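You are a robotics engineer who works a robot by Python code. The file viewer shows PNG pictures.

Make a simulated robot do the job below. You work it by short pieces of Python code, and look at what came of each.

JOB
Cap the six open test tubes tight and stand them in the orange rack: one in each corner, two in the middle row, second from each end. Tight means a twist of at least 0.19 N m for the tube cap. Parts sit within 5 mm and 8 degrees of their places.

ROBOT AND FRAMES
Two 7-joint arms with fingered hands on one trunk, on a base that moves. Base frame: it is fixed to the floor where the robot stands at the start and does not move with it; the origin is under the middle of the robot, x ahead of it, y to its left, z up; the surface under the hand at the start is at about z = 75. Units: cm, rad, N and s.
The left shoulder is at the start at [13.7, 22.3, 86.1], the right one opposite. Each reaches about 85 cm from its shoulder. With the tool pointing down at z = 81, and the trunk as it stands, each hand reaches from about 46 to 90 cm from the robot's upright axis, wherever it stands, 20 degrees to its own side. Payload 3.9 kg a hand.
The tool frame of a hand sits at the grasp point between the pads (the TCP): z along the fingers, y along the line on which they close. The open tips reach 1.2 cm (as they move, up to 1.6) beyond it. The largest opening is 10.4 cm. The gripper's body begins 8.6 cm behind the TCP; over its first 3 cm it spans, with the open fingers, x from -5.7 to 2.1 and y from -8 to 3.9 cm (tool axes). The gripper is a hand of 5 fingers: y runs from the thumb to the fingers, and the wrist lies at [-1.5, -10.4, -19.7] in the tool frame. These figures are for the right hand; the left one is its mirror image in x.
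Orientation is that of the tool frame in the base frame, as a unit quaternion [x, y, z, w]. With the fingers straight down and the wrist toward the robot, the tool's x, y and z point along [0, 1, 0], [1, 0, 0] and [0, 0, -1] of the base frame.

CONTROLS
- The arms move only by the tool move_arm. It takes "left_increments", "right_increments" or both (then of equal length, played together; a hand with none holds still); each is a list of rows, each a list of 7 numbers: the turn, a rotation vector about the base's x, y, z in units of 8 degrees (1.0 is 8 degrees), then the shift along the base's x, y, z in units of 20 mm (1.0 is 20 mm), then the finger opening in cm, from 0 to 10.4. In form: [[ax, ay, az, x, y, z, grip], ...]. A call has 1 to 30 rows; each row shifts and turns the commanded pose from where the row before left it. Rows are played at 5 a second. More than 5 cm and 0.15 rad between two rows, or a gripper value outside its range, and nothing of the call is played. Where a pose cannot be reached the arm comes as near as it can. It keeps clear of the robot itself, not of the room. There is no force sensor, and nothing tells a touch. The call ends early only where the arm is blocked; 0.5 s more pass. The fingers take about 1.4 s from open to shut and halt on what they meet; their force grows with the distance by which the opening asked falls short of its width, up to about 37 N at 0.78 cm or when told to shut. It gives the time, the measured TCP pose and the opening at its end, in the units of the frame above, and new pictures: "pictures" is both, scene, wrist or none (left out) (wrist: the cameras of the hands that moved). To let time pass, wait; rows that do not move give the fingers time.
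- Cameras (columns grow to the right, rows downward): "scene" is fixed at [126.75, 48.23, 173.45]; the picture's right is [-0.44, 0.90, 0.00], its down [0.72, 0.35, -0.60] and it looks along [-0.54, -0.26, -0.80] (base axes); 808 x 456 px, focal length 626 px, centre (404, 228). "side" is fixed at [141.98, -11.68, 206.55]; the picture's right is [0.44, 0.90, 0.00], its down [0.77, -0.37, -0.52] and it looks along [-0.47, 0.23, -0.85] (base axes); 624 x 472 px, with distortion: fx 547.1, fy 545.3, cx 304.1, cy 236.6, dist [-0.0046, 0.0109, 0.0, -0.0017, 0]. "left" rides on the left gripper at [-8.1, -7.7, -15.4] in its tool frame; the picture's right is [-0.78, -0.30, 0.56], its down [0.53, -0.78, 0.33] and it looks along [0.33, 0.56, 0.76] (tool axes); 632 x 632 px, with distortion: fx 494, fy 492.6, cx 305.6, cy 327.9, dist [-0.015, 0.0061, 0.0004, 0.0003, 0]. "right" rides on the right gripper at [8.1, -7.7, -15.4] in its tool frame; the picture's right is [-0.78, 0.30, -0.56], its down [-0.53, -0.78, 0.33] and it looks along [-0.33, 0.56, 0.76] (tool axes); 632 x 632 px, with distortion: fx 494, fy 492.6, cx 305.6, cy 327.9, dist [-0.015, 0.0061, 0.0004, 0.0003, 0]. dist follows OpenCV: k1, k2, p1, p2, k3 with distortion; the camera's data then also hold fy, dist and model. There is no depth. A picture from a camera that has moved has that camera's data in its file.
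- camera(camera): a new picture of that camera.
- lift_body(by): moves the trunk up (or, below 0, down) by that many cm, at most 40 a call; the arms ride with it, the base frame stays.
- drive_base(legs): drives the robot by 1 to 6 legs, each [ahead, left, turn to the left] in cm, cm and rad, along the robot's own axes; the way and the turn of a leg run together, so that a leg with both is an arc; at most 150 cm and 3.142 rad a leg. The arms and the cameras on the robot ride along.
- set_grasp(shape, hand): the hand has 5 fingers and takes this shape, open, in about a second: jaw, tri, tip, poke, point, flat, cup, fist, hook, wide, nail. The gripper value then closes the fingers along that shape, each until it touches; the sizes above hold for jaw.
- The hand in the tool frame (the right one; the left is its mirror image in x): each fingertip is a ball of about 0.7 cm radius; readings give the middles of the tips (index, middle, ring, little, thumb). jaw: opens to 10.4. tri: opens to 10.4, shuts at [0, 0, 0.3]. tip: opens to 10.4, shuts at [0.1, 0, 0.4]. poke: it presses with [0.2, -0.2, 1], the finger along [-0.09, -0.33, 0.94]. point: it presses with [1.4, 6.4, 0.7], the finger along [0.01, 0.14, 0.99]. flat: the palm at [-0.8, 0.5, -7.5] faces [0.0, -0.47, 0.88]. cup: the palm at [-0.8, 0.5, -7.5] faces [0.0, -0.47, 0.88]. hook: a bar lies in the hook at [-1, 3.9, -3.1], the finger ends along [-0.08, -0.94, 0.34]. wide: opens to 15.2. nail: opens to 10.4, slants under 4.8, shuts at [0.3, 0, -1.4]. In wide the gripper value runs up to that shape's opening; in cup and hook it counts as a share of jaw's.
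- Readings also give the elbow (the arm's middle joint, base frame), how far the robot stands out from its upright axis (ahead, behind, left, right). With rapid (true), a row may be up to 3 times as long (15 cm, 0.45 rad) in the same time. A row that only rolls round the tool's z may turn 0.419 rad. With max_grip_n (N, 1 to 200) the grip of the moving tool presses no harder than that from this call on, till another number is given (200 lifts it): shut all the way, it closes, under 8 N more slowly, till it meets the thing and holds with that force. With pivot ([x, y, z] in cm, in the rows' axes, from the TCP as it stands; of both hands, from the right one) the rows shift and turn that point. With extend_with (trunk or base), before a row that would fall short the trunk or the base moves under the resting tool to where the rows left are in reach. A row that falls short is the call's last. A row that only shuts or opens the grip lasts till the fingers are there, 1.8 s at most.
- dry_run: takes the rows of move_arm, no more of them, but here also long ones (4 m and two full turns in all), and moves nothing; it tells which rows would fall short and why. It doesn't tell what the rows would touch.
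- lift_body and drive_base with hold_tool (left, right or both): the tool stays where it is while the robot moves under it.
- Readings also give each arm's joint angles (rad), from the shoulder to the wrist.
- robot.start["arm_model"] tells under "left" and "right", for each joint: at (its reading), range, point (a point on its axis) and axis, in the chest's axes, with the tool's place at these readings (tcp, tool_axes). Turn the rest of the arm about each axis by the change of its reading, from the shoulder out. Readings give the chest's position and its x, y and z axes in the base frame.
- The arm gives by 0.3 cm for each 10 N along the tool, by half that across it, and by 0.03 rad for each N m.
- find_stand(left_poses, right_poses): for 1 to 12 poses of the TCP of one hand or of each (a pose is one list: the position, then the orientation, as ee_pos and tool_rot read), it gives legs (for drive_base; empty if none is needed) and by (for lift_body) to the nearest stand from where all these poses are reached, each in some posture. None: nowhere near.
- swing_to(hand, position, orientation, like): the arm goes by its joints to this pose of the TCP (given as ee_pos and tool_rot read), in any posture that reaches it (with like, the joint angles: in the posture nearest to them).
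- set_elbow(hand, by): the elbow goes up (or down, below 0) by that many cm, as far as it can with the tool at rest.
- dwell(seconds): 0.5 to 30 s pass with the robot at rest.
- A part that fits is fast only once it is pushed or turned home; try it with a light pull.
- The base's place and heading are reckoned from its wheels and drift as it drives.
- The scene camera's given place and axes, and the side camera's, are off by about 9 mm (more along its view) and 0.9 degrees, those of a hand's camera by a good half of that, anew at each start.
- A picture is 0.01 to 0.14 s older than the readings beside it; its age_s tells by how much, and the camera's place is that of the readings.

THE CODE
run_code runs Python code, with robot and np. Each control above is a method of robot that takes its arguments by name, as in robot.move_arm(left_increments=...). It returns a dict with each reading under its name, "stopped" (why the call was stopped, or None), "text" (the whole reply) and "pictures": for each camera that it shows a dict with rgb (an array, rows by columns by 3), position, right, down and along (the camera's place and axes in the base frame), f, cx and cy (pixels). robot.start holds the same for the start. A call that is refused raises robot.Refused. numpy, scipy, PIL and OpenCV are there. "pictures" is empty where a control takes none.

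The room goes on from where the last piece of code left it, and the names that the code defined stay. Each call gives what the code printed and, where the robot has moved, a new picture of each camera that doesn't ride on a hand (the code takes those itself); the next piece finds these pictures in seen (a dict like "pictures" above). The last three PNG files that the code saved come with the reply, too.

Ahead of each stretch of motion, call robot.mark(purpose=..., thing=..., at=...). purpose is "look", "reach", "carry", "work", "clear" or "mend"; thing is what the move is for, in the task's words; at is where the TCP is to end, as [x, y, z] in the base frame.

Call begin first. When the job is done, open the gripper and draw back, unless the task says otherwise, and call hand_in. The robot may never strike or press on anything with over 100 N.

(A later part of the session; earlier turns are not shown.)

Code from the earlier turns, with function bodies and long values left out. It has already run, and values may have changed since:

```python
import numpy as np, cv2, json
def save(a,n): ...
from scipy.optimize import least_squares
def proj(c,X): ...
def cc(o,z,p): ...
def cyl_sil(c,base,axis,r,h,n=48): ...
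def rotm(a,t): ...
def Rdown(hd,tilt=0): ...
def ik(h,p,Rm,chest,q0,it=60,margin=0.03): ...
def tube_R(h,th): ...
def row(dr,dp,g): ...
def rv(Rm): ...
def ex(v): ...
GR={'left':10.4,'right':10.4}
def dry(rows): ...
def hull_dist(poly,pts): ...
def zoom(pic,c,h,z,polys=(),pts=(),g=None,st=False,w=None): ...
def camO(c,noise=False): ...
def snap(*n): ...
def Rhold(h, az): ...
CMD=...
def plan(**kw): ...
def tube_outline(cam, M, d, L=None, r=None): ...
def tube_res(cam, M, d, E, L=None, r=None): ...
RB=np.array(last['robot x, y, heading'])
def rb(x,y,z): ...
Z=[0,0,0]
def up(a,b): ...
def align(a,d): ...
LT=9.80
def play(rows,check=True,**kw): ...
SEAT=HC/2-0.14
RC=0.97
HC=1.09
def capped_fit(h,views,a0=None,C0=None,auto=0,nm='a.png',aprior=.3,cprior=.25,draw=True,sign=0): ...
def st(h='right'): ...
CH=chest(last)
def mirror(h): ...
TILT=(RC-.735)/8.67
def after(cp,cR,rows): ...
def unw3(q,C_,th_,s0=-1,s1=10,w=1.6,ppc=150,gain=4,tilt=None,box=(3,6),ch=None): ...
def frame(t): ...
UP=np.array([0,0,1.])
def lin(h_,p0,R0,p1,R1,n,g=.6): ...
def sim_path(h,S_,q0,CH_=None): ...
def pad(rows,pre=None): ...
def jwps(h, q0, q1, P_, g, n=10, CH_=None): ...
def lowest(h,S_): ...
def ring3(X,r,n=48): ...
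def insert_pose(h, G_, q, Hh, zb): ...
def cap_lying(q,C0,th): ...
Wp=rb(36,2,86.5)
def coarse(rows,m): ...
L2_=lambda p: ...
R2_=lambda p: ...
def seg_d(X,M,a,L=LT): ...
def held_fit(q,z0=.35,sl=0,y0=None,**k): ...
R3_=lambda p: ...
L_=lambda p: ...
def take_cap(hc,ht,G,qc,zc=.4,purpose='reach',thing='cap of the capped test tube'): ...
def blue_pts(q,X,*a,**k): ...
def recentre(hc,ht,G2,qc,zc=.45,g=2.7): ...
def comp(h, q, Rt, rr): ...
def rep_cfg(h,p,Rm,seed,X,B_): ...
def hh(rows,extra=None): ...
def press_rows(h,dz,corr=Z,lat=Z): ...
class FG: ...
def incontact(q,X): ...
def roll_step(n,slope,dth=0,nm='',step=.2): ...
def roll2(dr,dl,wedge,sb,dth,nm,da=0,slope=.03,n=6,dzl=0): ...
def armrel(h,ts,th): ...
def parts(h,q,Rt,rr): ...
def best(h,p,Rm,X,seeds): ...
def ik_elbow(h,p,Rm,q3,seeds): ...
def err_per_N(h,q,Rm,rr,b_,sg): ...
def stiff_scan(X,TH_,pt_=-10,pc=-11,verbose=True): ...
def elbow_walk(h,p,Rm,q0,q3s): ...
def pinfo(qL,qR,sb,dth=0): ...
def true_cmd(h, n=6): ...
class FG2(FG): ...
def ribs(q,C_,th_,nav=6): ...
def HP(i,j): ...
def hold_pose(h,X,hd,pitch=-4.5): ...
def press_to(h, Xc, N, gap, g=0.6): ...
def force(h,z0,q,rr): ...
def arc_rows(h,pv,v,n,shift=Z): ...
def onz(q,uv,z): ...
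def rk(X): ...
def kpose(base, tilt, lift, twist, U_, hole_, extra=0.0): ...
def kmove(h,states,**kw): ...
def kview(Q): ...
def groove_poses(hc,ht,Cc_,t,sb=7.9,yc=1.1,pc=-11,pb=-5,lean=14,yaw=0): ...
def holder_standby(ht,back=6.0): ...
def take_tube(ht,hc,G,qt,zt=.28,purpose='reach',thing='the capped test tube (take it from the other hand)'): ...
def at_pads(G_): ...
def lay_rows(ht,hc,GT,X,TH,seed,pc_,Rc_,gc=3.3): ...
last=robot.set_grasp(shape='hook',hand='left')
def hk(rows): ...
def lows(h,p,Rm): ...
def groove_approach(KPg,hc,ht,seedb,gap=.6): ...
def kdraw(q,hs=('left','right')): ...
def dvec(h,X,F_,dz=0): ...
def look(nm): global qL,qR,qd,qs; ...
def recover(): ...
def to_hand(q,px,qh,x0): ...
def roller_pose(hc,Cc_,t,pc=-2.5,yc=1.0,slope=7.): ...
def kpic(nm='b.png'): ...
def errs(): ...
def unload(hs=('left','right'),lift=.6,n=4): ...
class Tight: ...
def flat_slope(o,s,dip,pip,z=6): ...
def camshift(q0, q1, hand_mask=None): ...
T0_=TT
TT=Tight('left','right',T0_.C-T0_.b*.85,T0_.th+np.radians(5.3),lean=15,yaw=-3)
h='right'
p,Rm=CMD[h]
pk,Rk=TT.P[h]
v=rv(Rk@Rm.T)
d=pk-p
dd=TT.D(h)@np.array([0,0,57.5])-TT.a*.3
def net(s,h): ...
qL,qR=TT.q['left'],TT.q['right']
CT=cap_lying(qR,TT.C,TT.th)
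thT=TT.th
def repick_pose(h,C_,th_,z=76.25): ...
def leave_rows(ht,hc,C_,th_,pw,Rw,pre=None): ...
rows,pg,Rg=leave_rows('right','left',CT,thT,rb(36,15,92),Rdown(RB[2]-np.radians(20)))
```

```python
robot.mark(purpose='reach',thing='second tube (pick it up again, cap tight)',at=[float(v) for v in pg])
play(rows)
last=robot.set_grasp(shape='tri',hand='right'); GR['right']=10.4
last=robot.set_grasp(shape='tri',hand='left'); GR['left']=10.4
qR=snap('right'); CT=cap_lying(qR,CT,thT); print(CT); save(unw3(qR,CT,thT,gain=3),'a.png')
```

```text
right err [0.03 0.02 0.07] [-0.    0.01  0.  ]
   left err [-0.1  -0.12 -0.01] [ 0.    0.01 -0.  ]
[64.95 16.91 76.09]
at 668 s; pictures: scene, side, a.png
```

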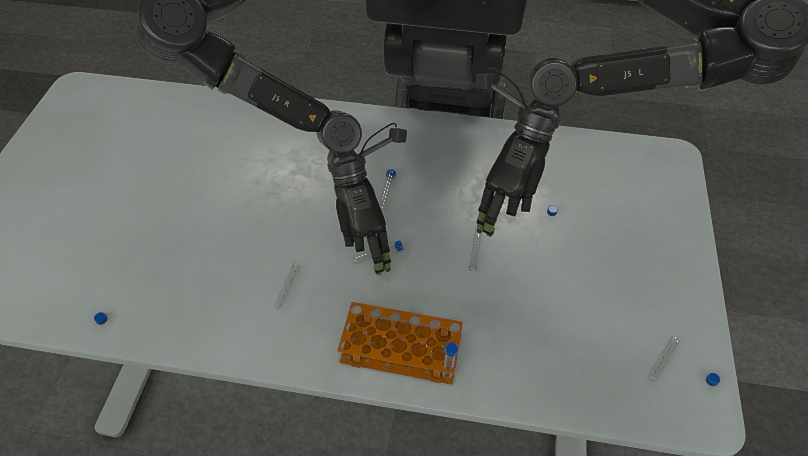

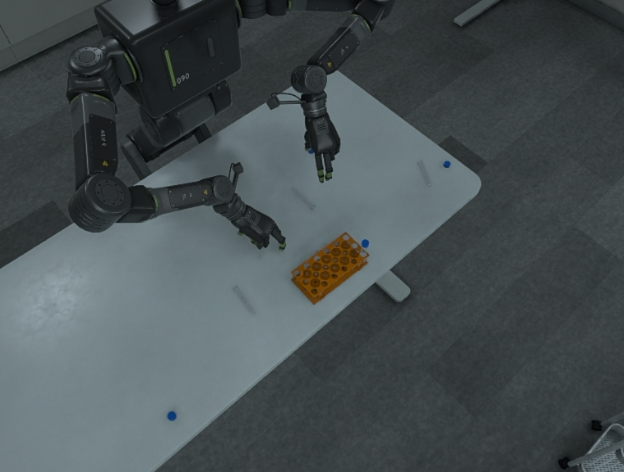

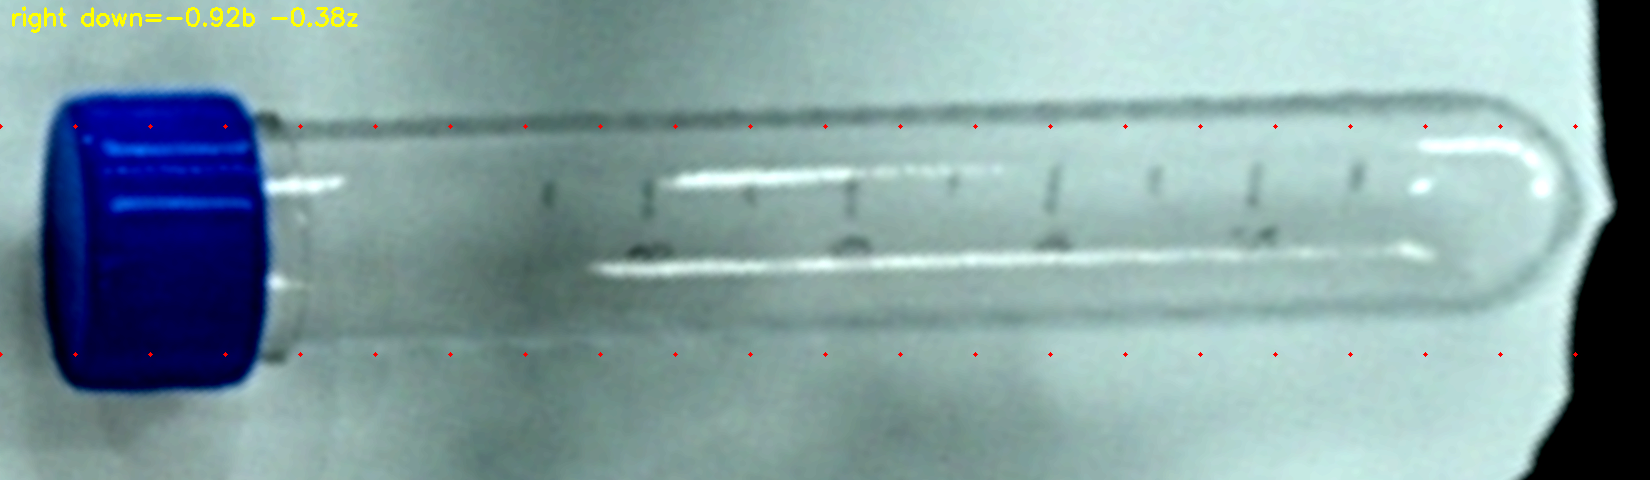

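```python
def lying_fit(q,C0,th0,rng=8,nm='a.png',s1=8.4):
    C_=cap_lying(q,C0,th0); cam=camO(q); g=cv2.GaussianBlur(q['rgb'].astype(np.float32).mean(2),(0,0),.6); best_=[]
    for d in np.radians(np.arange(-rng,rng+.01,.2)):
        a_=np.array([np.cos(th0+d),np.sin(th0+d),TILT]); a_/=np.linalg.norm(a_); n=np.cross(a_,C_-a_*4-cam['position']); n/=np.linalg.norm(n)
        S_,T_=np.meshgrid(np.arange(1.5,s1,.06),np.r_[np.arange(-.92,-.55,.03),np.arange(.56,.93,.03)]); u_=proj(cam,(C_-a_*S_[...,None]+n*T_[...,None]).reshape(-1,3)).reshape(*S_.shape,2)-.5
        im=cv2.remap(g,u_[...,0].astype(np.float32),u_[...,1].astype(np.float32),cv2.INTER_LINEAR); k=len(im)//2+len(im)%2; sc=0
        for part in(im[:13],im[13:]):
            gr_=np.clip(np.diff(part,axis=0),-3,3); sc+=(gr_.mean(1)**2).sum()
        best_.append((sc,d))
    th_=th0+max(best_)[1]; C_=cap_lying(q,C_,th_); print('cap',np.round(C_,2),'th %.1f'%np.degrees(th_))
    if nm: save(unw3(q,C_,th_,gain=3),nm)
    return C_,th_
CT,thT=lying_fit(qR,CT,thT,nm='b.png')
def repick(h,q,C_,th_,thing,z=76.25,N=8):
    global last
    pg,Rg=repick_pose(h,C_,th_,z); p,Rm=CMD[h]; pg=pg-(q['tool'][0]-p)*[1,1,0]+Rg[:,1]*.05; d=pg-p; v=rv(Rg@Rm.T)
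    robot.mark(purpose='reach',thing=thing,at=[float(x) for x in pg])
    play({h:[row(v*fx,d*[fx,fx,fz],g) for fx,fz,g in((.3,.05,8),(.35,.15,5.5),(.25,.25,3.6),(.1,.25,3.2),(0,.2,3.2),(0,.1,3.2))]},free=False)
    play({h:[row(Z,Z,0)]},free=False,max_grip_n=N); last=robot.dwell(seconds=.6)
    robot.mark(purpose='carry',thing=thing,at=[float(x) for x in Wp])
    play({h:[row(Z,[0,0,z_],0) for z_ in(.3,.6,.8,.8)]}); st(h); q=snap(h); sx=mirror(h)[0]
    G_=capped_fit(h,[(q,None)],a0=[-sx,0,0],C0=[5*sx,-.2,.2],cprior=.25,aprior=.04,auto=2); print(at_pads(G_)); return G_
if abs(np.degrees(thT)-137)<1: GT=repick('right',qR,CT,thT,'second tube, cap tight')
```

```text
cap [64.95 16.91 76.09] th 136.9
   right err [ 0.04 -0.02 -0.02] [-0.    0.01 -0.  ]
   right err [ 0.09 -0.1  -0.07] [-0.    0.01 -0.  ]
   right err [ 0.14 -0.    0.04] [-0.    0.01 -0.  ]
   right w 1.11 I [0.72, 1.01, 0.37] M [-0.91, 1.15, 0.38] T [0.02, -1.34, 0.24]
cap in hand [ 5.05 -0.22  0.06] axis in hand [-1.    0.02  0.02] sd [0.04 0.08 0.16 0.01 0.01] 
  C [64.82 16.86 78.83] a [-0.74  0.67  0.02] (88.6 deg off vertical) bottom [71.78 10.54 78.61] off [0.09] cost 4.4/92
[ 0.   -0.14  0.15]
at 673 s; pictures: scene, side, b.png, a.png
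```

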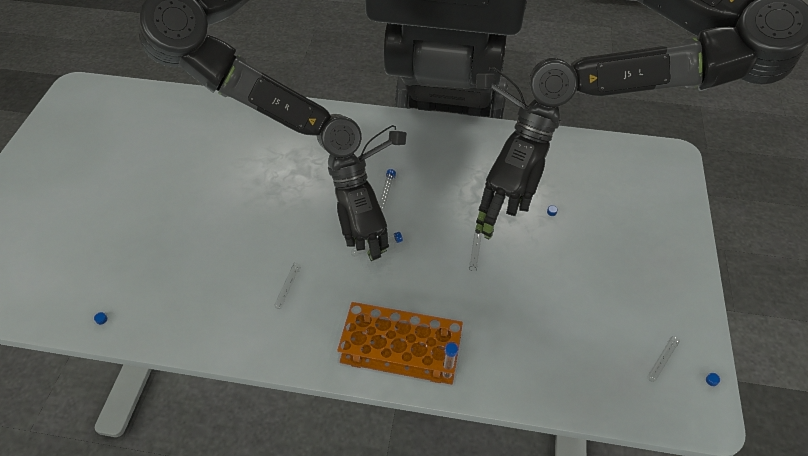

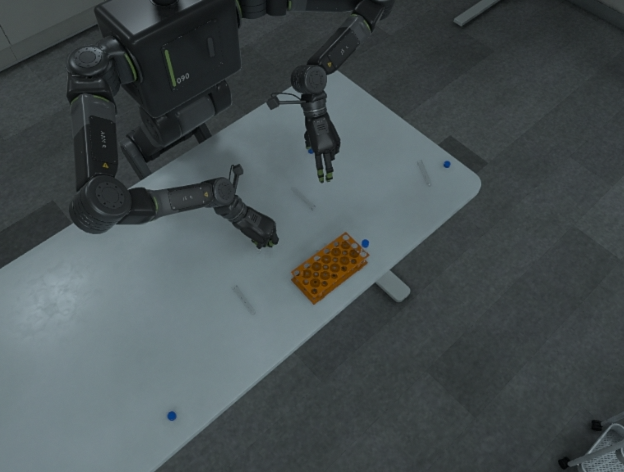

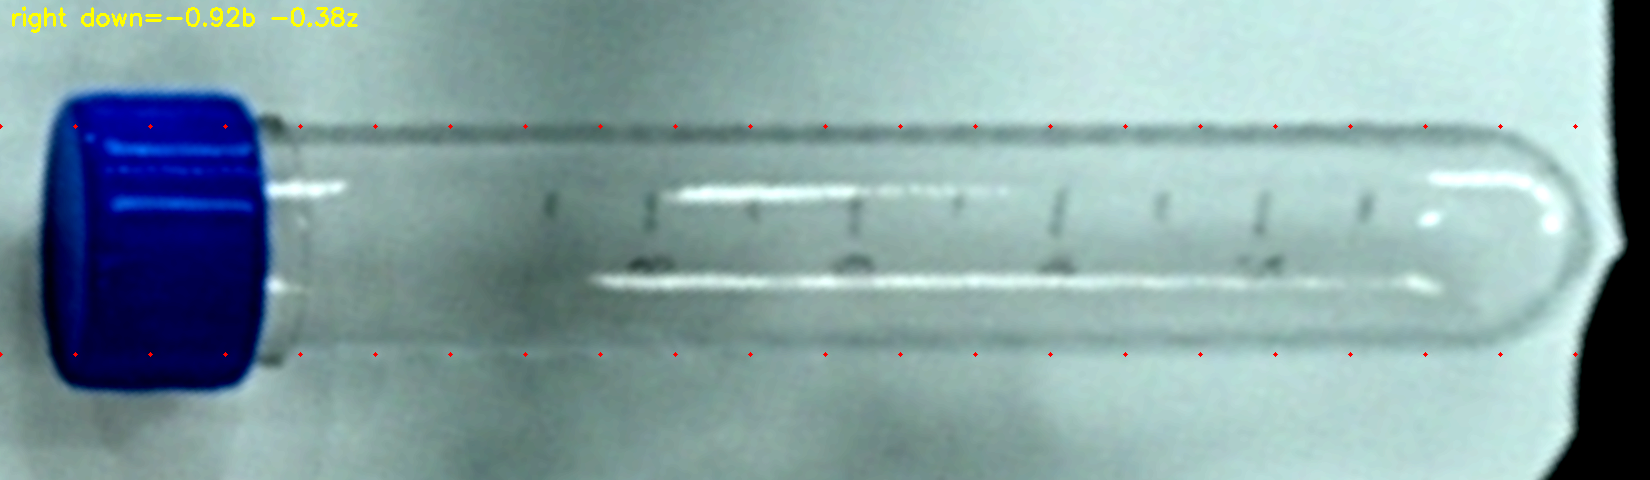

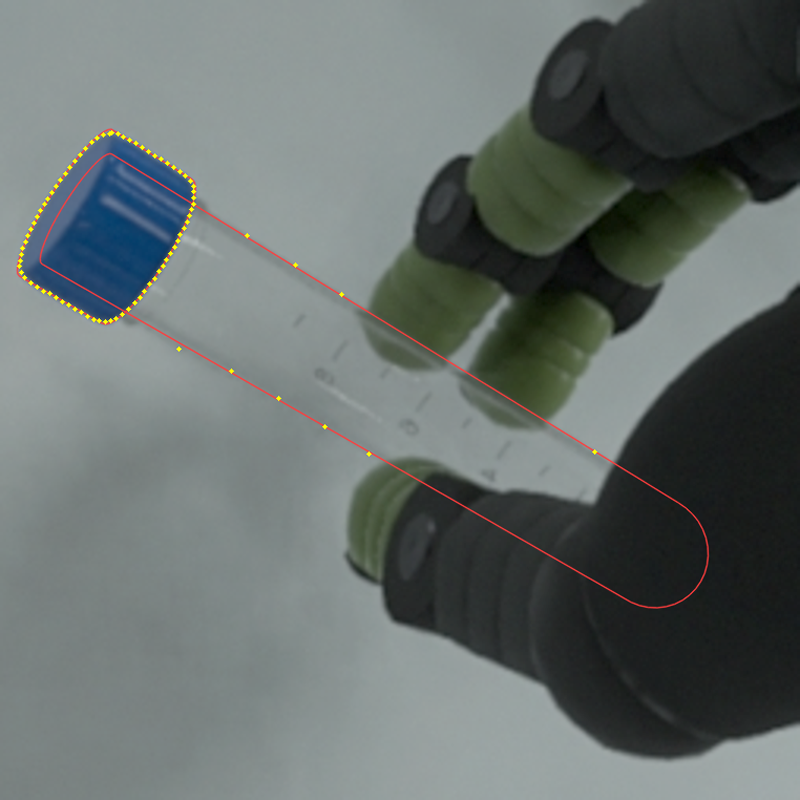

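```python
def handover_rows(ht,hc,GT,seed,hd,delay=3):
    Rh_=Rhold(ht,RB[2]+np.radians(45 if ht=='right' else -45)); Rh_=align(-Rh_@GT['ah'],UP*1.)@Rh_; p,Rm=CMD[ht]; q0=np.array(last[ht+'_joint angles'])
    q1,ok=ik(ht,Wp,Rh_,CH,seed,it=100); print(np.round(q1,2),ok)
    W=jwps(ht,q0,q1,[p,np.r_[p[:2]*.7+Wp[:2]*.3,83.5],Wp],0)
    r1,S1=plan(v=2.6,w=.12,**{ht:[w[:3] for w in W[:-1]]+[(Wp,Rh_,0)]})
    Cg=Wp+Rh_@GT['Cc']; Rc_=Rdown(RB[2]+np.radians(hd)); pc_,Rc0=CMD[hc]
    r2,S2=plan(v=2.2,smooth=1.5,**{hc:[(np.r_[(Cg[:2]+pc_[:2])/2,max(96.,pc_[2])],ex(rv(Rc_@Rc0.T)*.6)@Rc0,3.3),(Cg+UP*3.6,Rc_,3.3)]})
    rows=pad({**r1,**r2},{hc:max(0,len(r1[ht])-len(r2[hc])+1)}); print(len(r1[ht]),len(r2[hc]),dry(rows),hh(rows,(ht,GT['Cc'],GT['ah'])),lowest(ht,S1[ht]))
    print(np.round(sim_path(hc,S2[hc],last[hc+'_joint angles'])[-1],2)); return rows
rows=handover_rows('right','left',GT,[.2,.7,-1.1,1.84,.95,.35,1.1],-45)
```

```text
[ 0.06  0.58 -0.9   1.82  1.07  0.2   0.91] True
17 9 every row is in reach [14.1 13.9 13.7 13.9 14.4 14.2 13.5 12.8 12.2 11.6 10.4  8.7  7.1  5.7  4.3  2.8  1.9  2.   2.2] 77.65274643744824
[ 1.6   0.63 -1.81  2.24  0.88 -0.99  1.04  1.  ]
at 673 s; pictures: scene, side
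```

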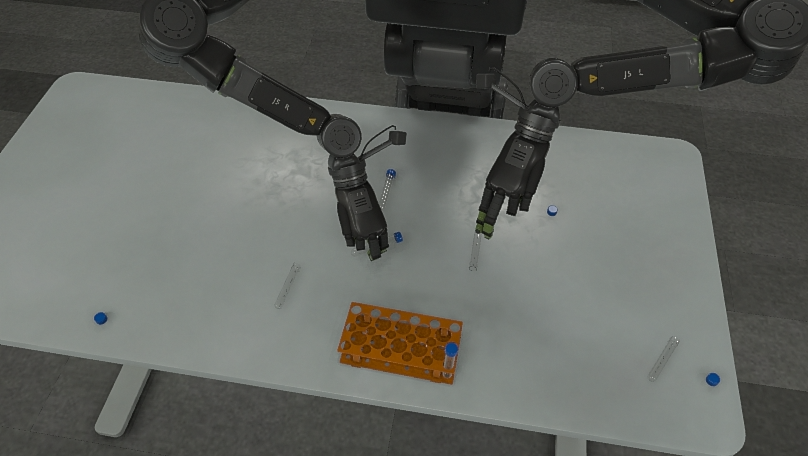

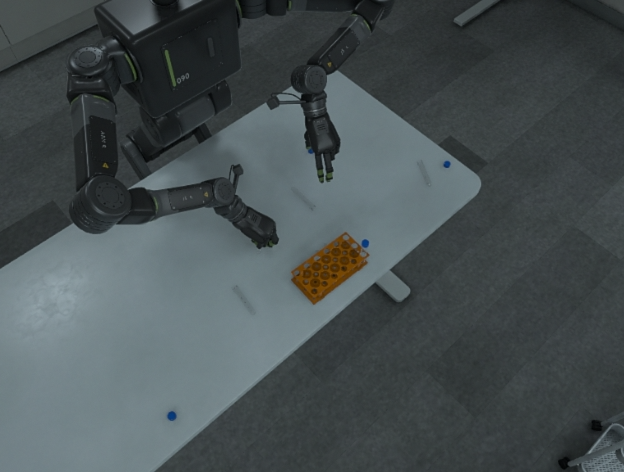

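```python
robot.mark(purpose='carry',thing='second tube, upright to hand it over',at=[float(v) for v in Wp])
play(rows); qL,qR=snap('left','right'); st('right'); print(last['right_joint angles'])
GT=capped_fit('right',[(qR,None),(qL,None)],a0=GT['ah'],C0=GT['Cc'],cprior=.25,aprior=.05,auto=2,nm='b.png'); print(at_pads(GT))
def pass_cap(hc,ht,GT,qc,thing):
    global last,qL,qR
    c,G2=take_cap(hc,ht,GT,qc,zc=.42,thing=thing)
    if not(abs(c[0])<.25 and abs(c[1]-.06)<.22 and .18<c[2]<.7): print('off centre'); return None,G2
    play({hc:[row(Z,Z,0)]},free=False,max_grip_n=15); last=robot.dwell(seconds=.5); st(hc); st(ht)
    qL,qR=snap('left','right'); qq={'left':qL,'right':qR}
    return capped_fit(hc,[(qq[hc],None),(qq[ht],None)],a0=[0,0,1],C0=[0,.1,.42],cprior=.25,aprior=.05,auto=1),G2
if np.abs(GT['off']).max()<.4: GL,G2=pass_cap('left','right',GT,qL,'cap of the second tube')
```

```text
right err [ 0.22 -0.01  0.09] [0.   0.   0.01]
   left err [-0.11  0.07  0.03] [ 0.    0.01 -0.  ]
   right w 1.04 I [0.89, 1.04, 0.37] M [-0.91, 1.15, 0.38] T [0.01, -1.52, 0.33]
[-0.054, 0.487, -0.721, 1.815, 0.079, 0.119, 1.808]
cap in hand [ 5.04 -0.37  0.1 ] axis in hand [-1.    0.05  0.05] sd [0.03 0.06 0.12 0.   0.01] 
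  C [63.7  21.42 91.64] a [-0.02 -0.04  1.  ] (2.6 deg off vertical) bottom [63.91 21.79 82.25] off [ 0.07 -0.14 -0.02  0.17 -0.02] cost 10.3/172
[ 0.   -0.14  0.36]
   left err [ 0.04  0.02 -0.13] [ 0.    0.01 -0.  ]
cap in hand [ 5.08 -0.2   0.12] axis in hand [-1.    0.01  0.03] sd [0.03 0.05 0.1  0.01 0.  ] 
  C [63.89 21.47 91.71] a [ 0.01 -0.02  1.  ] (1.0 deg off vertical) bottom [63.81 21.62 82.31] off [ 0.   -0.15  0.   -0.11 -0.12] cost 18.6/172
cap in the taking hand [0.17 0.12 0.24] [ 0.03  0.01 -1.  ]
   left err [ 0.04  0.03 -0.11] [ 0.    0.01 -0.  ]
   left w 1.11 I [-0.87, 1.0, 0.43] M [0.9, 1.47, 0.39] T [-0.02, -1.42, 0.2]
   right w 1.04 I [0.89, 1.04, 0.37] M [-0.91, 1.15, 0.38] T [0.07, -1.4, 0.29]
cap in hand [0.29 0.18 0.35] axis in hand [-0.03  0.02  1.  ] sd [0.05 0.05 0.1  0.01 0.01] 
  C [64.   21.7  91.62] a [-0.01 -0.    1.  ] (0.7 deg off vertical) bottom [64.11 21.74 82.23] off [-0.01 -0.07 -0.03 -0.2  -0.27] cost 14.3/86
at 681 s; pictures: scene, side, b.png, a.png
```

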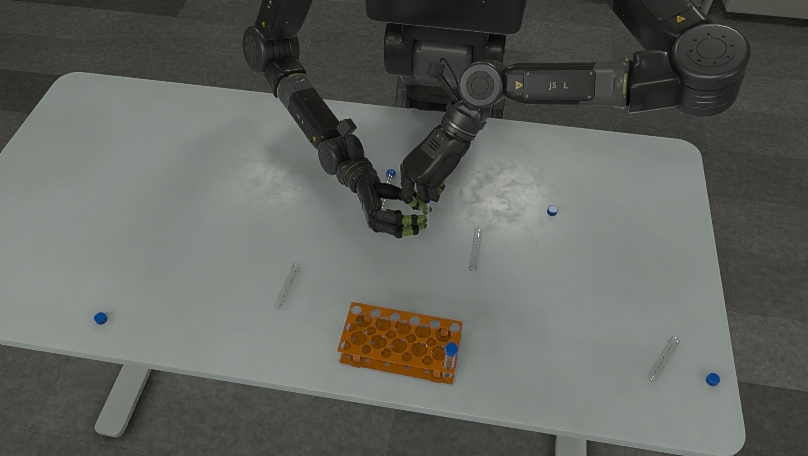

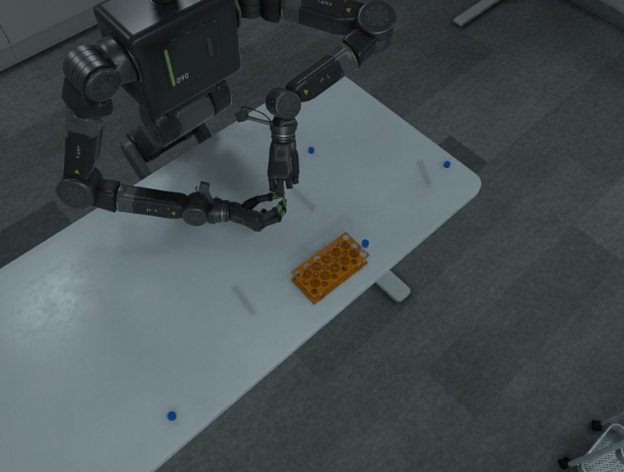

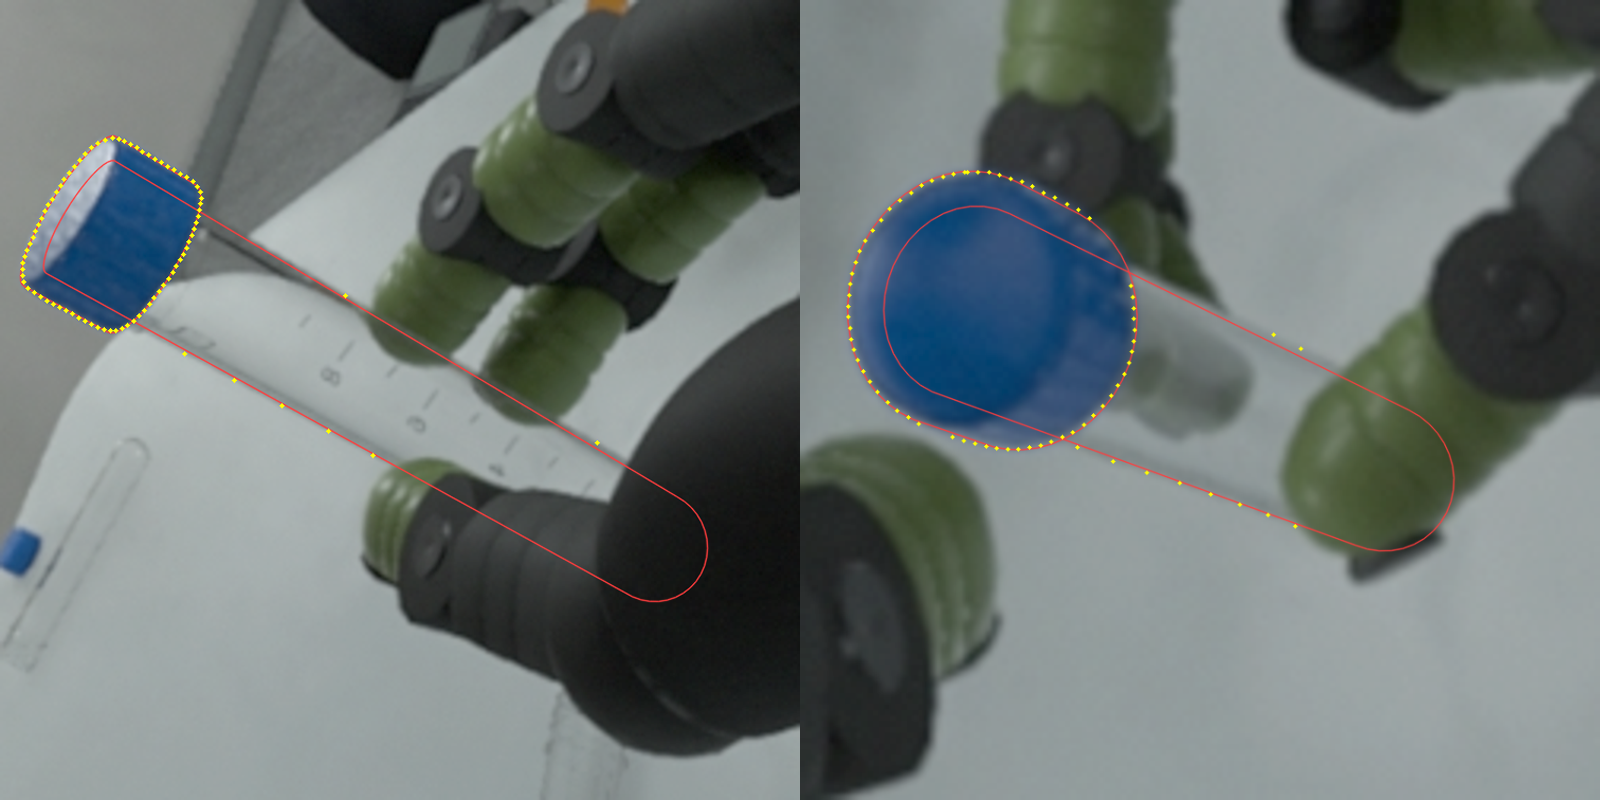

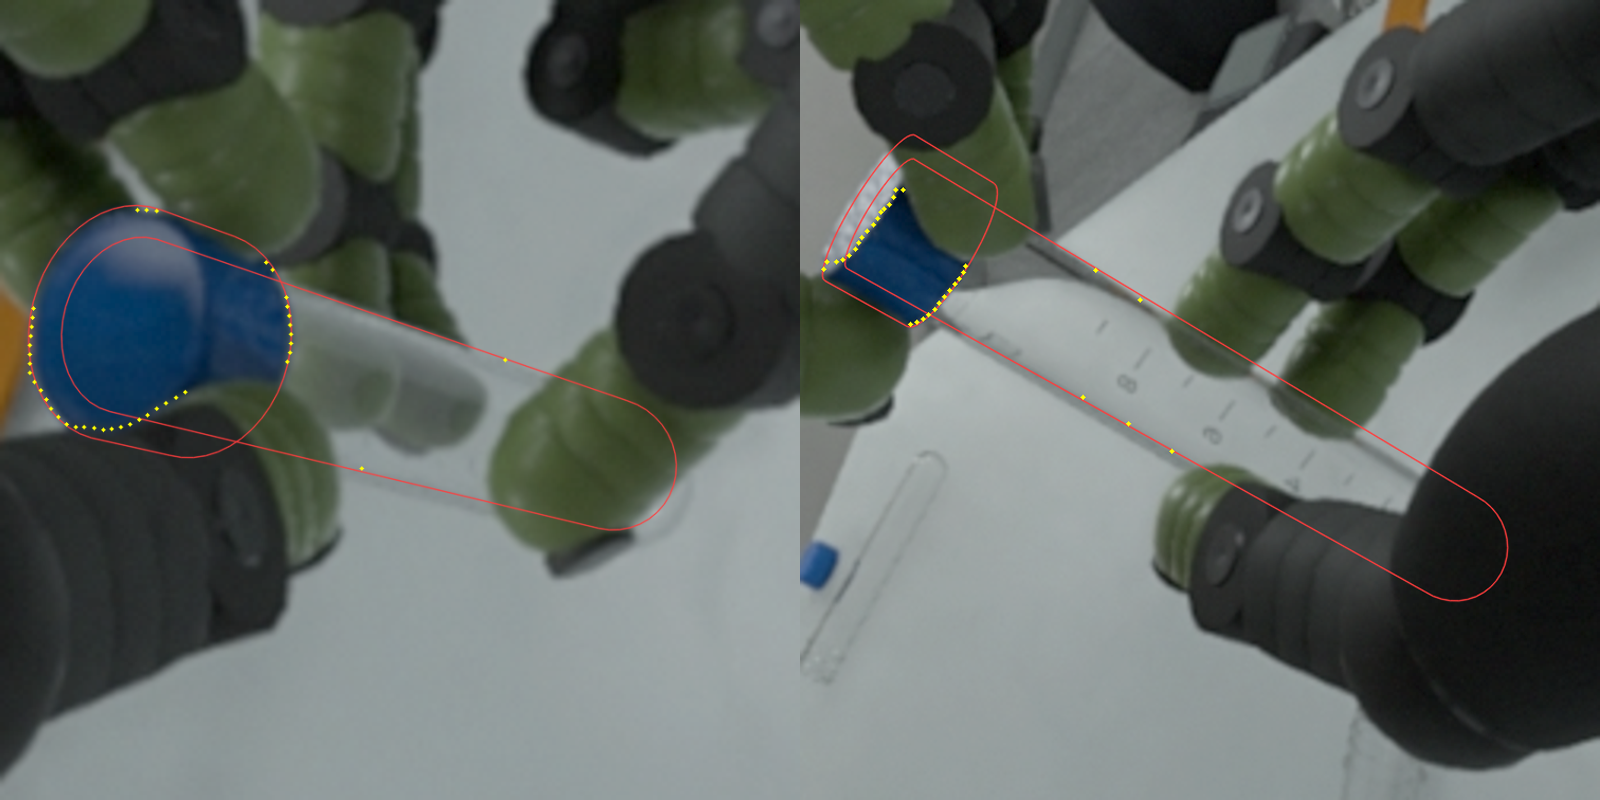

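```python
def release_carry(ht,hc,GL,Hh,hd,over=False,back=6.0,other=None):
    pr,Rr=CMD[ht]; p1=pr-Rr[:,2]*back; pl,Rl=CMD[hc]
    Rl2=Rdown(RB[2]+np.radians(hd)); Rl2=align(-Rl2@GL['ah'],UP*1.)@Rl2; tl=np.r_[Hh[:2],79.73+1.2]-Rl2@GL['Bh']
    wp=[(np.r_[pl[:2]*.6+tl[:2]*.4,96.8],ex(rv(Rl2@Rl.T)*.4)@Rl,0),(np.r_[tl[:2],96.8],Rl2,0)] if over else []
    r2,S2=plan(v=2.2,smooth=1.5,**{hc:wp+[(tl,Rl2,0)]}); r1=[row(Z,(p1-pr)*f,4.2) for f in(.15,.3,.33,.22)]
    if other: r1=r1+other((p1,Rr))
    rows=pad({ht:r1,**r2},{hc:3}); print(len(r2[hc]),dry(rows),hh(rows,(hc,GL['Cc'],GL['ah']))[2:],np.round(sim_path(hc,S2[hc],last[hc+'_joint angles'])[-1],2)); return rows,tl
def rack_edges(q,T,ks,sr,R_=.87):
    cam=camO(q); im=cv2.GaussianBlur(q['rgb'].astype(np.float32),(0,0),.7); H_,W_=im.shape[:2]; hsv=cv2.cvtColor(q['rgb'],cv2.COLOR_RGB2HSV); o=[]
    orange=(hsv[...,0]>7)&(hsv[...,0]<24)&(hsv[...,1]>90); L_=np.log(im+8)
    for k in ks:
        c=T(k)
        if (c-cam['position'])@cam['along']<5: continue
        for ph in np.radians(np.arange(0,360,10)):
            d=np.array([np.cos(ph),np.sin(ph),0]); u,u2,u3=proj(cam,[c+d*R_,c+d*(R_+.05),c+d*R_+np.cross(d,UP)*.05]); t=u3-u; n=np.array([t[1],-t[0]]); n/=np.linalg.norm(n); n*=np.sign(n@(u2-u))
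            if not(15<u[0]<W_-15 and 15<u[1]<H_-15): continue
            ss=np.arange(-sr,sr+.01,.25); P=u-.5+ss[:,None]*n; pr=cv2.remap(L_,P[None,:,0].astype(np.float32),P[None,:,1].astype(np.float32),cv2.INTER_LINEAR)[0]
            g=np.linalg.norm(pr[4:]-pr[:-4],axis=1); j=g.argmax()
            if g[j]<.05 or j in(0,len(g)-1): continue
            e=u+ss[j+2]*n; w=np.round(e+n*3-.5).astype(int)
            if orange[w[1],w[0]]: o.append((k,ph,e,n,(c+d*R_-cam['position'])@d))
    return o
RKX=np.zeros(4)
def rack_auto(q,x0=None,skip=(),nm='a.png',extra=()):
    cam=camO(q); c0=HP(2.5,1); ks=[(i,j) for i in range(6) for j in range(3) if (i,j) not in skip]; x=RKX.copy() if x0 is None else np.array(x0,float)
    TT_=lambda x,k:(HP(*k)-c0)@rotm([0,0,1],x[3]).T+c0+x[:3]; xi=x.copy()
    for sr in(9,5,3,2.5):
        E=rack_edges(q,lambda k:TT_(x,k),ks,sr); X0=np.array([HP(*e[0]) for e in E]); Dd=np.array([[np.cos(e[1]),np.sin(e[1]),0] for e in E]); U=np.array([e[2] for e in E]); Nn=np.array([e[3] for e in E])
        f=lambda y:np.r_[((proj(cam,(X0-c0)@rotm([0,0,1],y[3]).T+c0+y[:3]+Dd*y[4])-U)*Nn).sum(1)/.6,(y[:2]-xi[:2])/.5,y[2]/.03,(y[3]-xi[3])/.02,(y[4]-.86)/.02]
        s=least_squares(f,np.r_[x,.86],loss='cauchy' if sr<6 else 'soft_l1'); x=s.x[:4]
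    print('rack',np.round(s.x,3),'n',len(E),'median px %.2f'%np.median(np.abs(s.fun[:-5])*.6)); T=lambda k:TT_(x,k); return T,x,U
H50=HP(5,0); rows,tl=release_carry('right','left',GL,H50,-48)
robot.mark(purpose='carry',thing='second tube to the near left corner of the rack',at=[float(v) for v in tl])
play({'right':[row(Z,Z,4.2)]},free=False); play(rows); st('left')
qL=snap('left'); HT,xk,U=rack_auto(qL)
GL2=capped_fit('left',[(qL,None)],a0=GL['ah'],C0=GL['Cc'],cprior=.1,aprior=.05,auto=2,draw=False)
def hole_pic(q,G_,HT,k,U=(),nm='a.png'):
    cam=camO(q); c=(proj(cam,HT(k))[0]+proj(cam,G_['C'])[0])/2
    save(zoom(q,c,115,7,[proj(cam,ring3(HT((i,j)),.87)) for i in range(6) for j in range(3)]+[tube_outline(cam,G_['C']+G_['a']*SEAT,G_['a'],L=LT)[0]],list(U),g=.7,w=130),nm)
hole_pic(qL,GL2,HT,(5,0),U); print('bottom - hole',GL2['B']-HT((5,0)))
```

```text
11 every row is in reach [ 1.5  3.3  4.3  5.2  6.4  8.   9.6 11.4 13.2 15.1 17.  18.3 19. ] [ 1.6   0.64 -1.92  1.59  1.42 -0.61  0.19  1.  ]
   right err [ 0.17 -0.01  0.1 ] [0. 0. 0.]
   right err [ 0.11 -0.09  0.07] [0. 0. 0.]
   left err [ 0.04 -0.   -0.2 ] [ 0.01  0.01 -0.  ]
   left w 1.09 I [-0.78, 1.0, 0.44] M [0.93, 1.32, 0.36] T [-0.07, -1.36, 0.25]
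rack [ 0.42 -0.12 -0.2   0.01  0.86] n 508 median px 0.45
cap in hand [0.31 0.8  0.14] axis in hand [0.   0.02 1.  ] sd [0.08 0.09 0.14 0.01 0.01] 
  C [79.   33.9  90.37] a [-0.02 -0.04  1.  ] (2.3 deg off vertical) bottom [79.15 34.26 80.98] off [12.49] cost 66.9/82
bottom - hole [0.41 0.22 1.45]
at 686 s; pictures: scene, side, a.png
```

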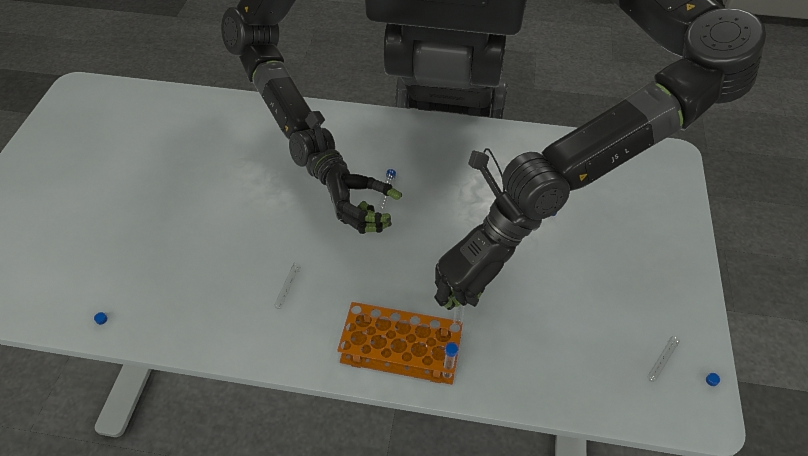

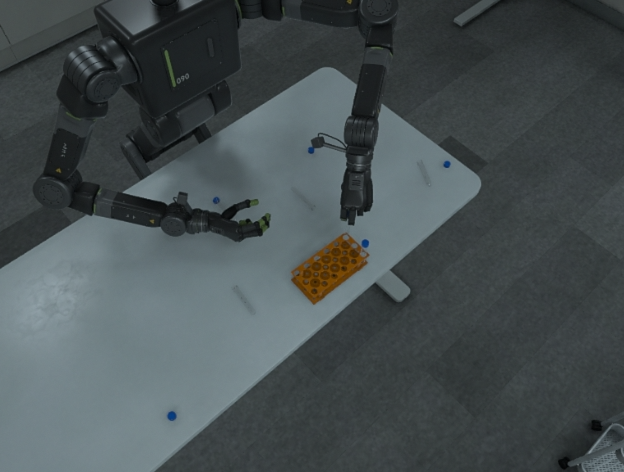

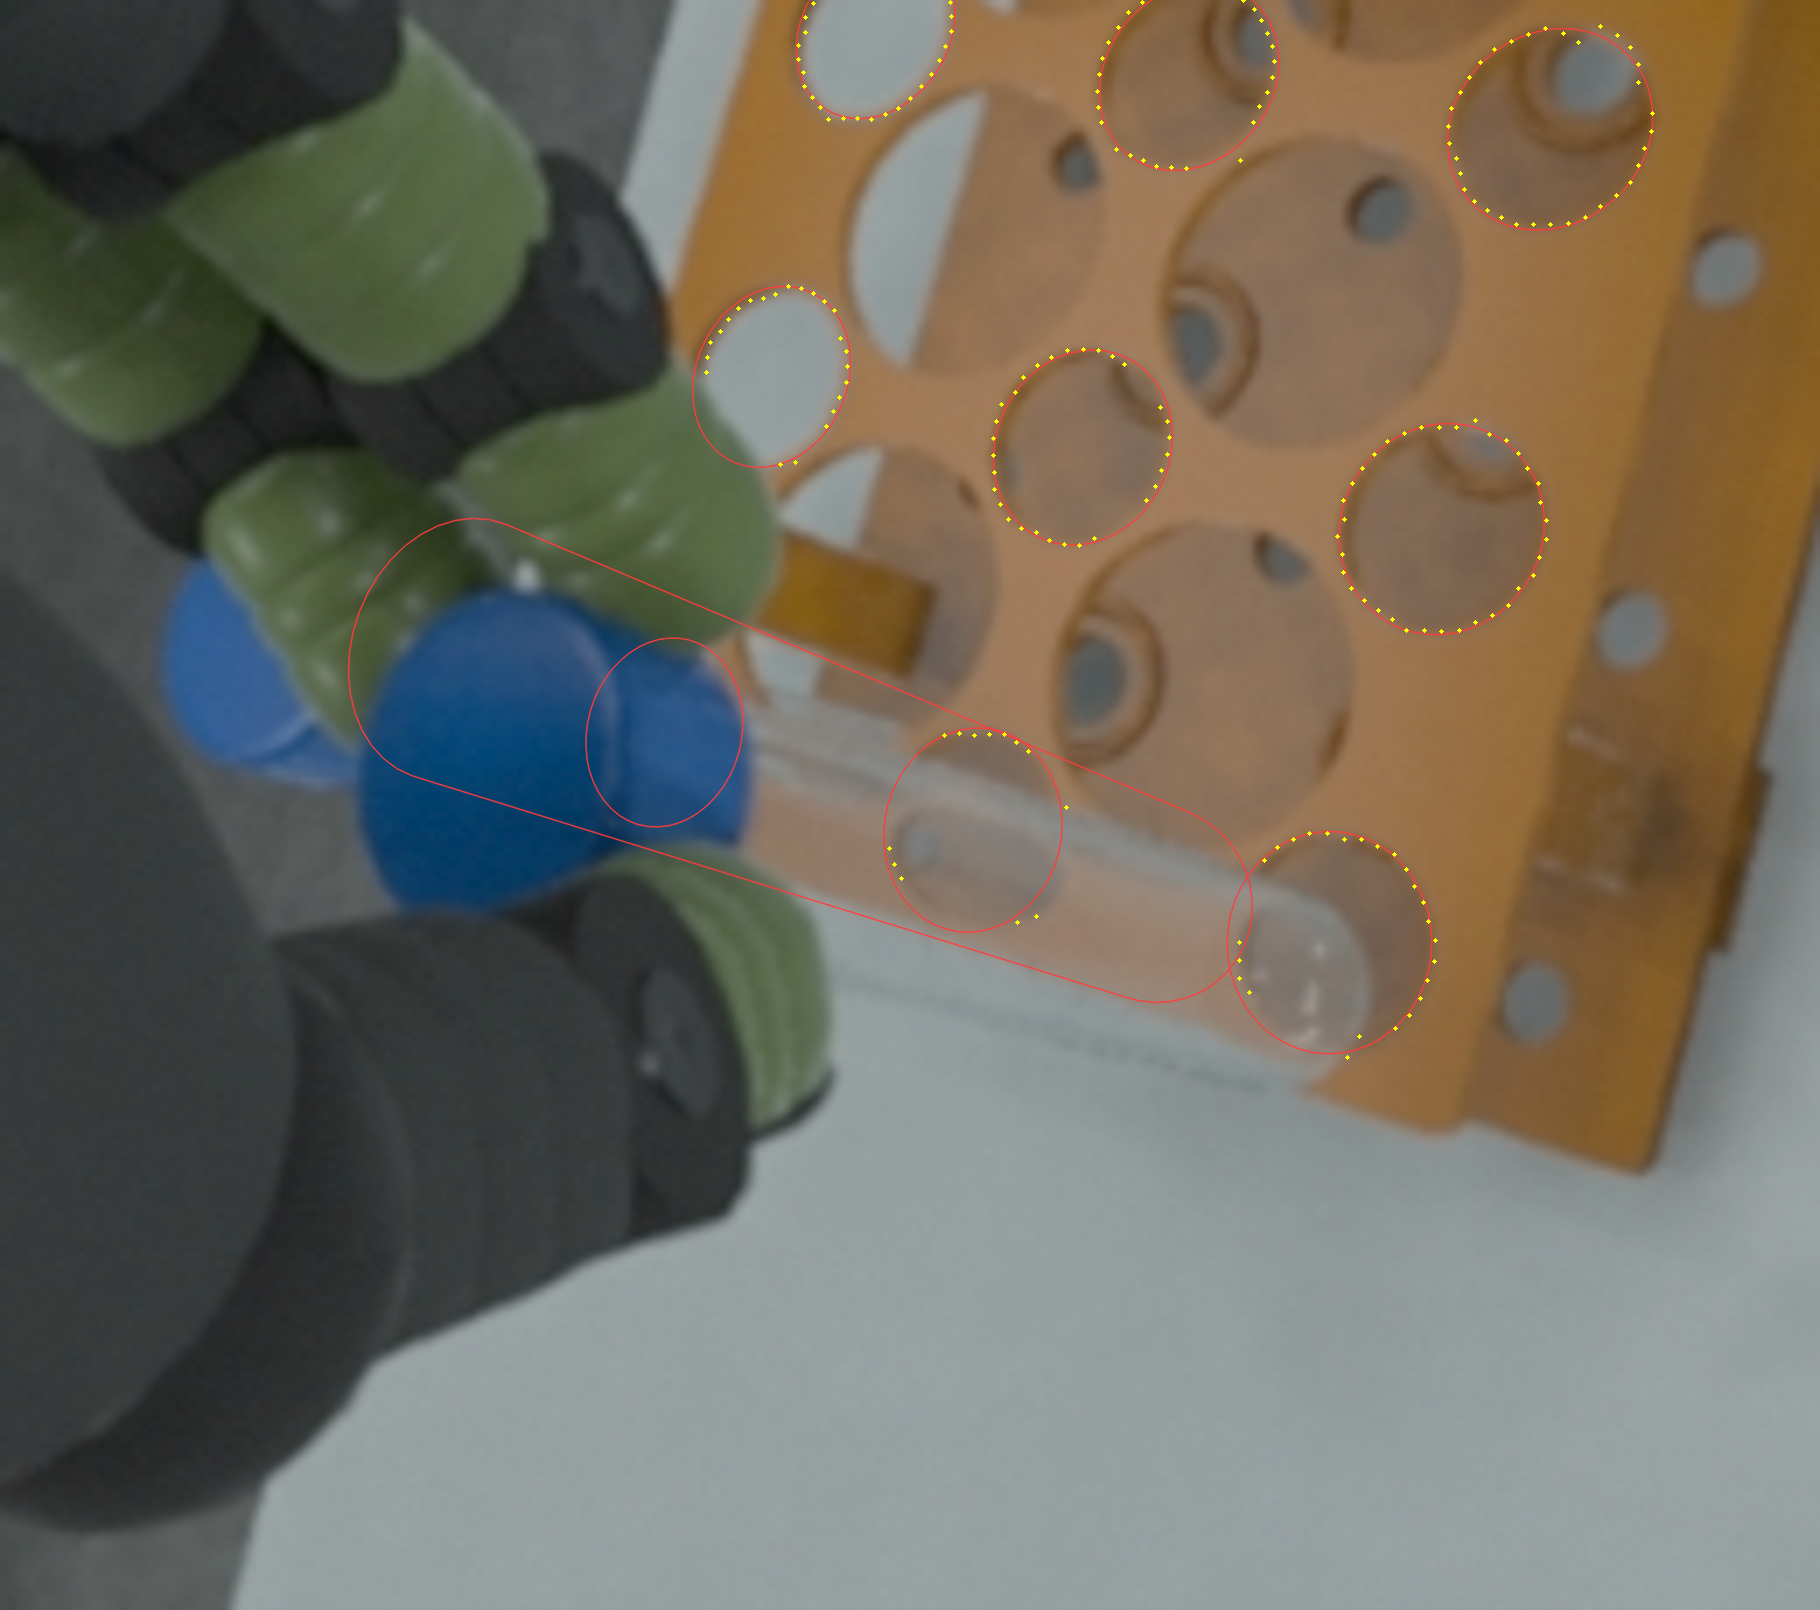

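```python
def pic_origin(q,G_,HT,k): cam=camO(q); c=(proj(cam,HT(k))[0]+proj(cam,G_['C'])[0])/2; return np.array([round(c[0])-130,round(c[1])-115])
o_=pic_origin(qL,GL2,HT,(5,0))
def hang2(q,E,Ec,Cc0,ah0):
    # tube outline points E and cap outline points Ec in one picture
    cam=camO(q); p,Rm=q['tool']; a0=-Rm@ah0; E=np.array(E); Ec=np.array(Ec)
    def f(x):
        C=p+Rm@x[:3]; a=up(*x[3:5]); return np.r_[tube_res(cam,C+a*SEAT,a,E,L=LT,r=.755)/.7,hull_dist(cyl_sil(cam,C-a*HC/2,a,RC,HC),Ec)/.7,(x[:3]-Cc0)/[.08,.08,.07],(x[3:5]-a0[:2]/a0[2])/.1]
    s=least_squares(f,np.r_[Cc0,a0[:2]/a0[2]],loss='soft_l1'); C=p+Rm@s.x[:3]; a=up(*s.x[3:5]); B=C+a*(SEAT-LT)
    print('cap in hand',s.x[:3],'axis',a,'bottom',B,'rms %.2f'%s.fun.std()); return dict(C=C,a=a,B=B,Bh=Rm.T@(B-p),Cc=s.x[:3],ah=-Rm.T@a)
GL3=hang2(qL,[cc(o_,7,p) for p in[(800,695),(1200,858),(1300,897),(1350,935),(1368,985),(1355,1045),(1310,1083),(1200,1075),(1000,1020),(860,980)]],[cc(o_,7,p) for p in[(360,800),(375,870),(390,680),(440,615),(525,590),(735,700),(752,770)]],GL['Cc'],GL['ah'])
Hh=HT((5,0)); print('bottom - hole',GL3['B']-Hh)
def insert_rows(h,G_,q,Hh,depth=2.3):
    t1,R1=insert_pose(h,G_,q,Hh,Hh[2]+.55); pl,Rl=CMD[h]; return {h:lin(h,pl,Rl,t1,R1,2,0)+[row(Z,-UP*depth*f,0) for f in(.2,.3,.3,.2)]}
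def insert_check(h,G_,k,nm='b.png'):
    q=snap(h); T,x,U=rack_auto(q,xk); p,Rm=q['tool']; Gn=dict(G_); Gn['C']=p+Rm@G_['Cc']; Gn['a']=-Rm@G_['ah']; Gn['B']=p+Rm@G_['Bh']; Hn=T(k)
    print('axis at the plate - hole',np.round(Gn['B']+Gn['a']*(Hn[2]-Gn['B'][2])/Gn['a'][2]-Hn,2),'axis',np.round(Gn['a'],3),'bottom above floor %.2f'%(Gn['B'][2]-Hn[2]+4.23)); hole_pic(q,Gn,T,k,(),nm); return q,Gn,T
hole_pic(qL,GL3,HT,(5,0))
if np.linalg.norm((GL3['B']-Hh)[:2])<.7:
    play(insert_rows('left',GL3,qL,Hh),free=False); st('left'); qL2,Gn,HT2=insert_check('left',GL3,(5,0))
```

```text
cap in hand [0.33 0.14 0.42] axis [ 0.03 -0.01  1.  ] bottom [78.14 34.35 80.72] rms 1.25
bottom - hole [-0.61  0.31  1.18]
   left err [-0.04 -0.04  0.05] [ 0.01  0.   -0.  ]
   left w 1.17 I [-0.88, 0.85, 0.34] M [0.8, 1.34, 0.41] T [0.16, -1.39, 0.3]
rack [ 0.43 -0.17 -0.15  0.01  0.86] n 491 median px 0.45
axis at the plate - hole [-0.09  0.05  0.  ] axis [-0. -0.  1.] bottom above floor 2.61
at 688 s; pictures: scene, side, a.png, b.png
```

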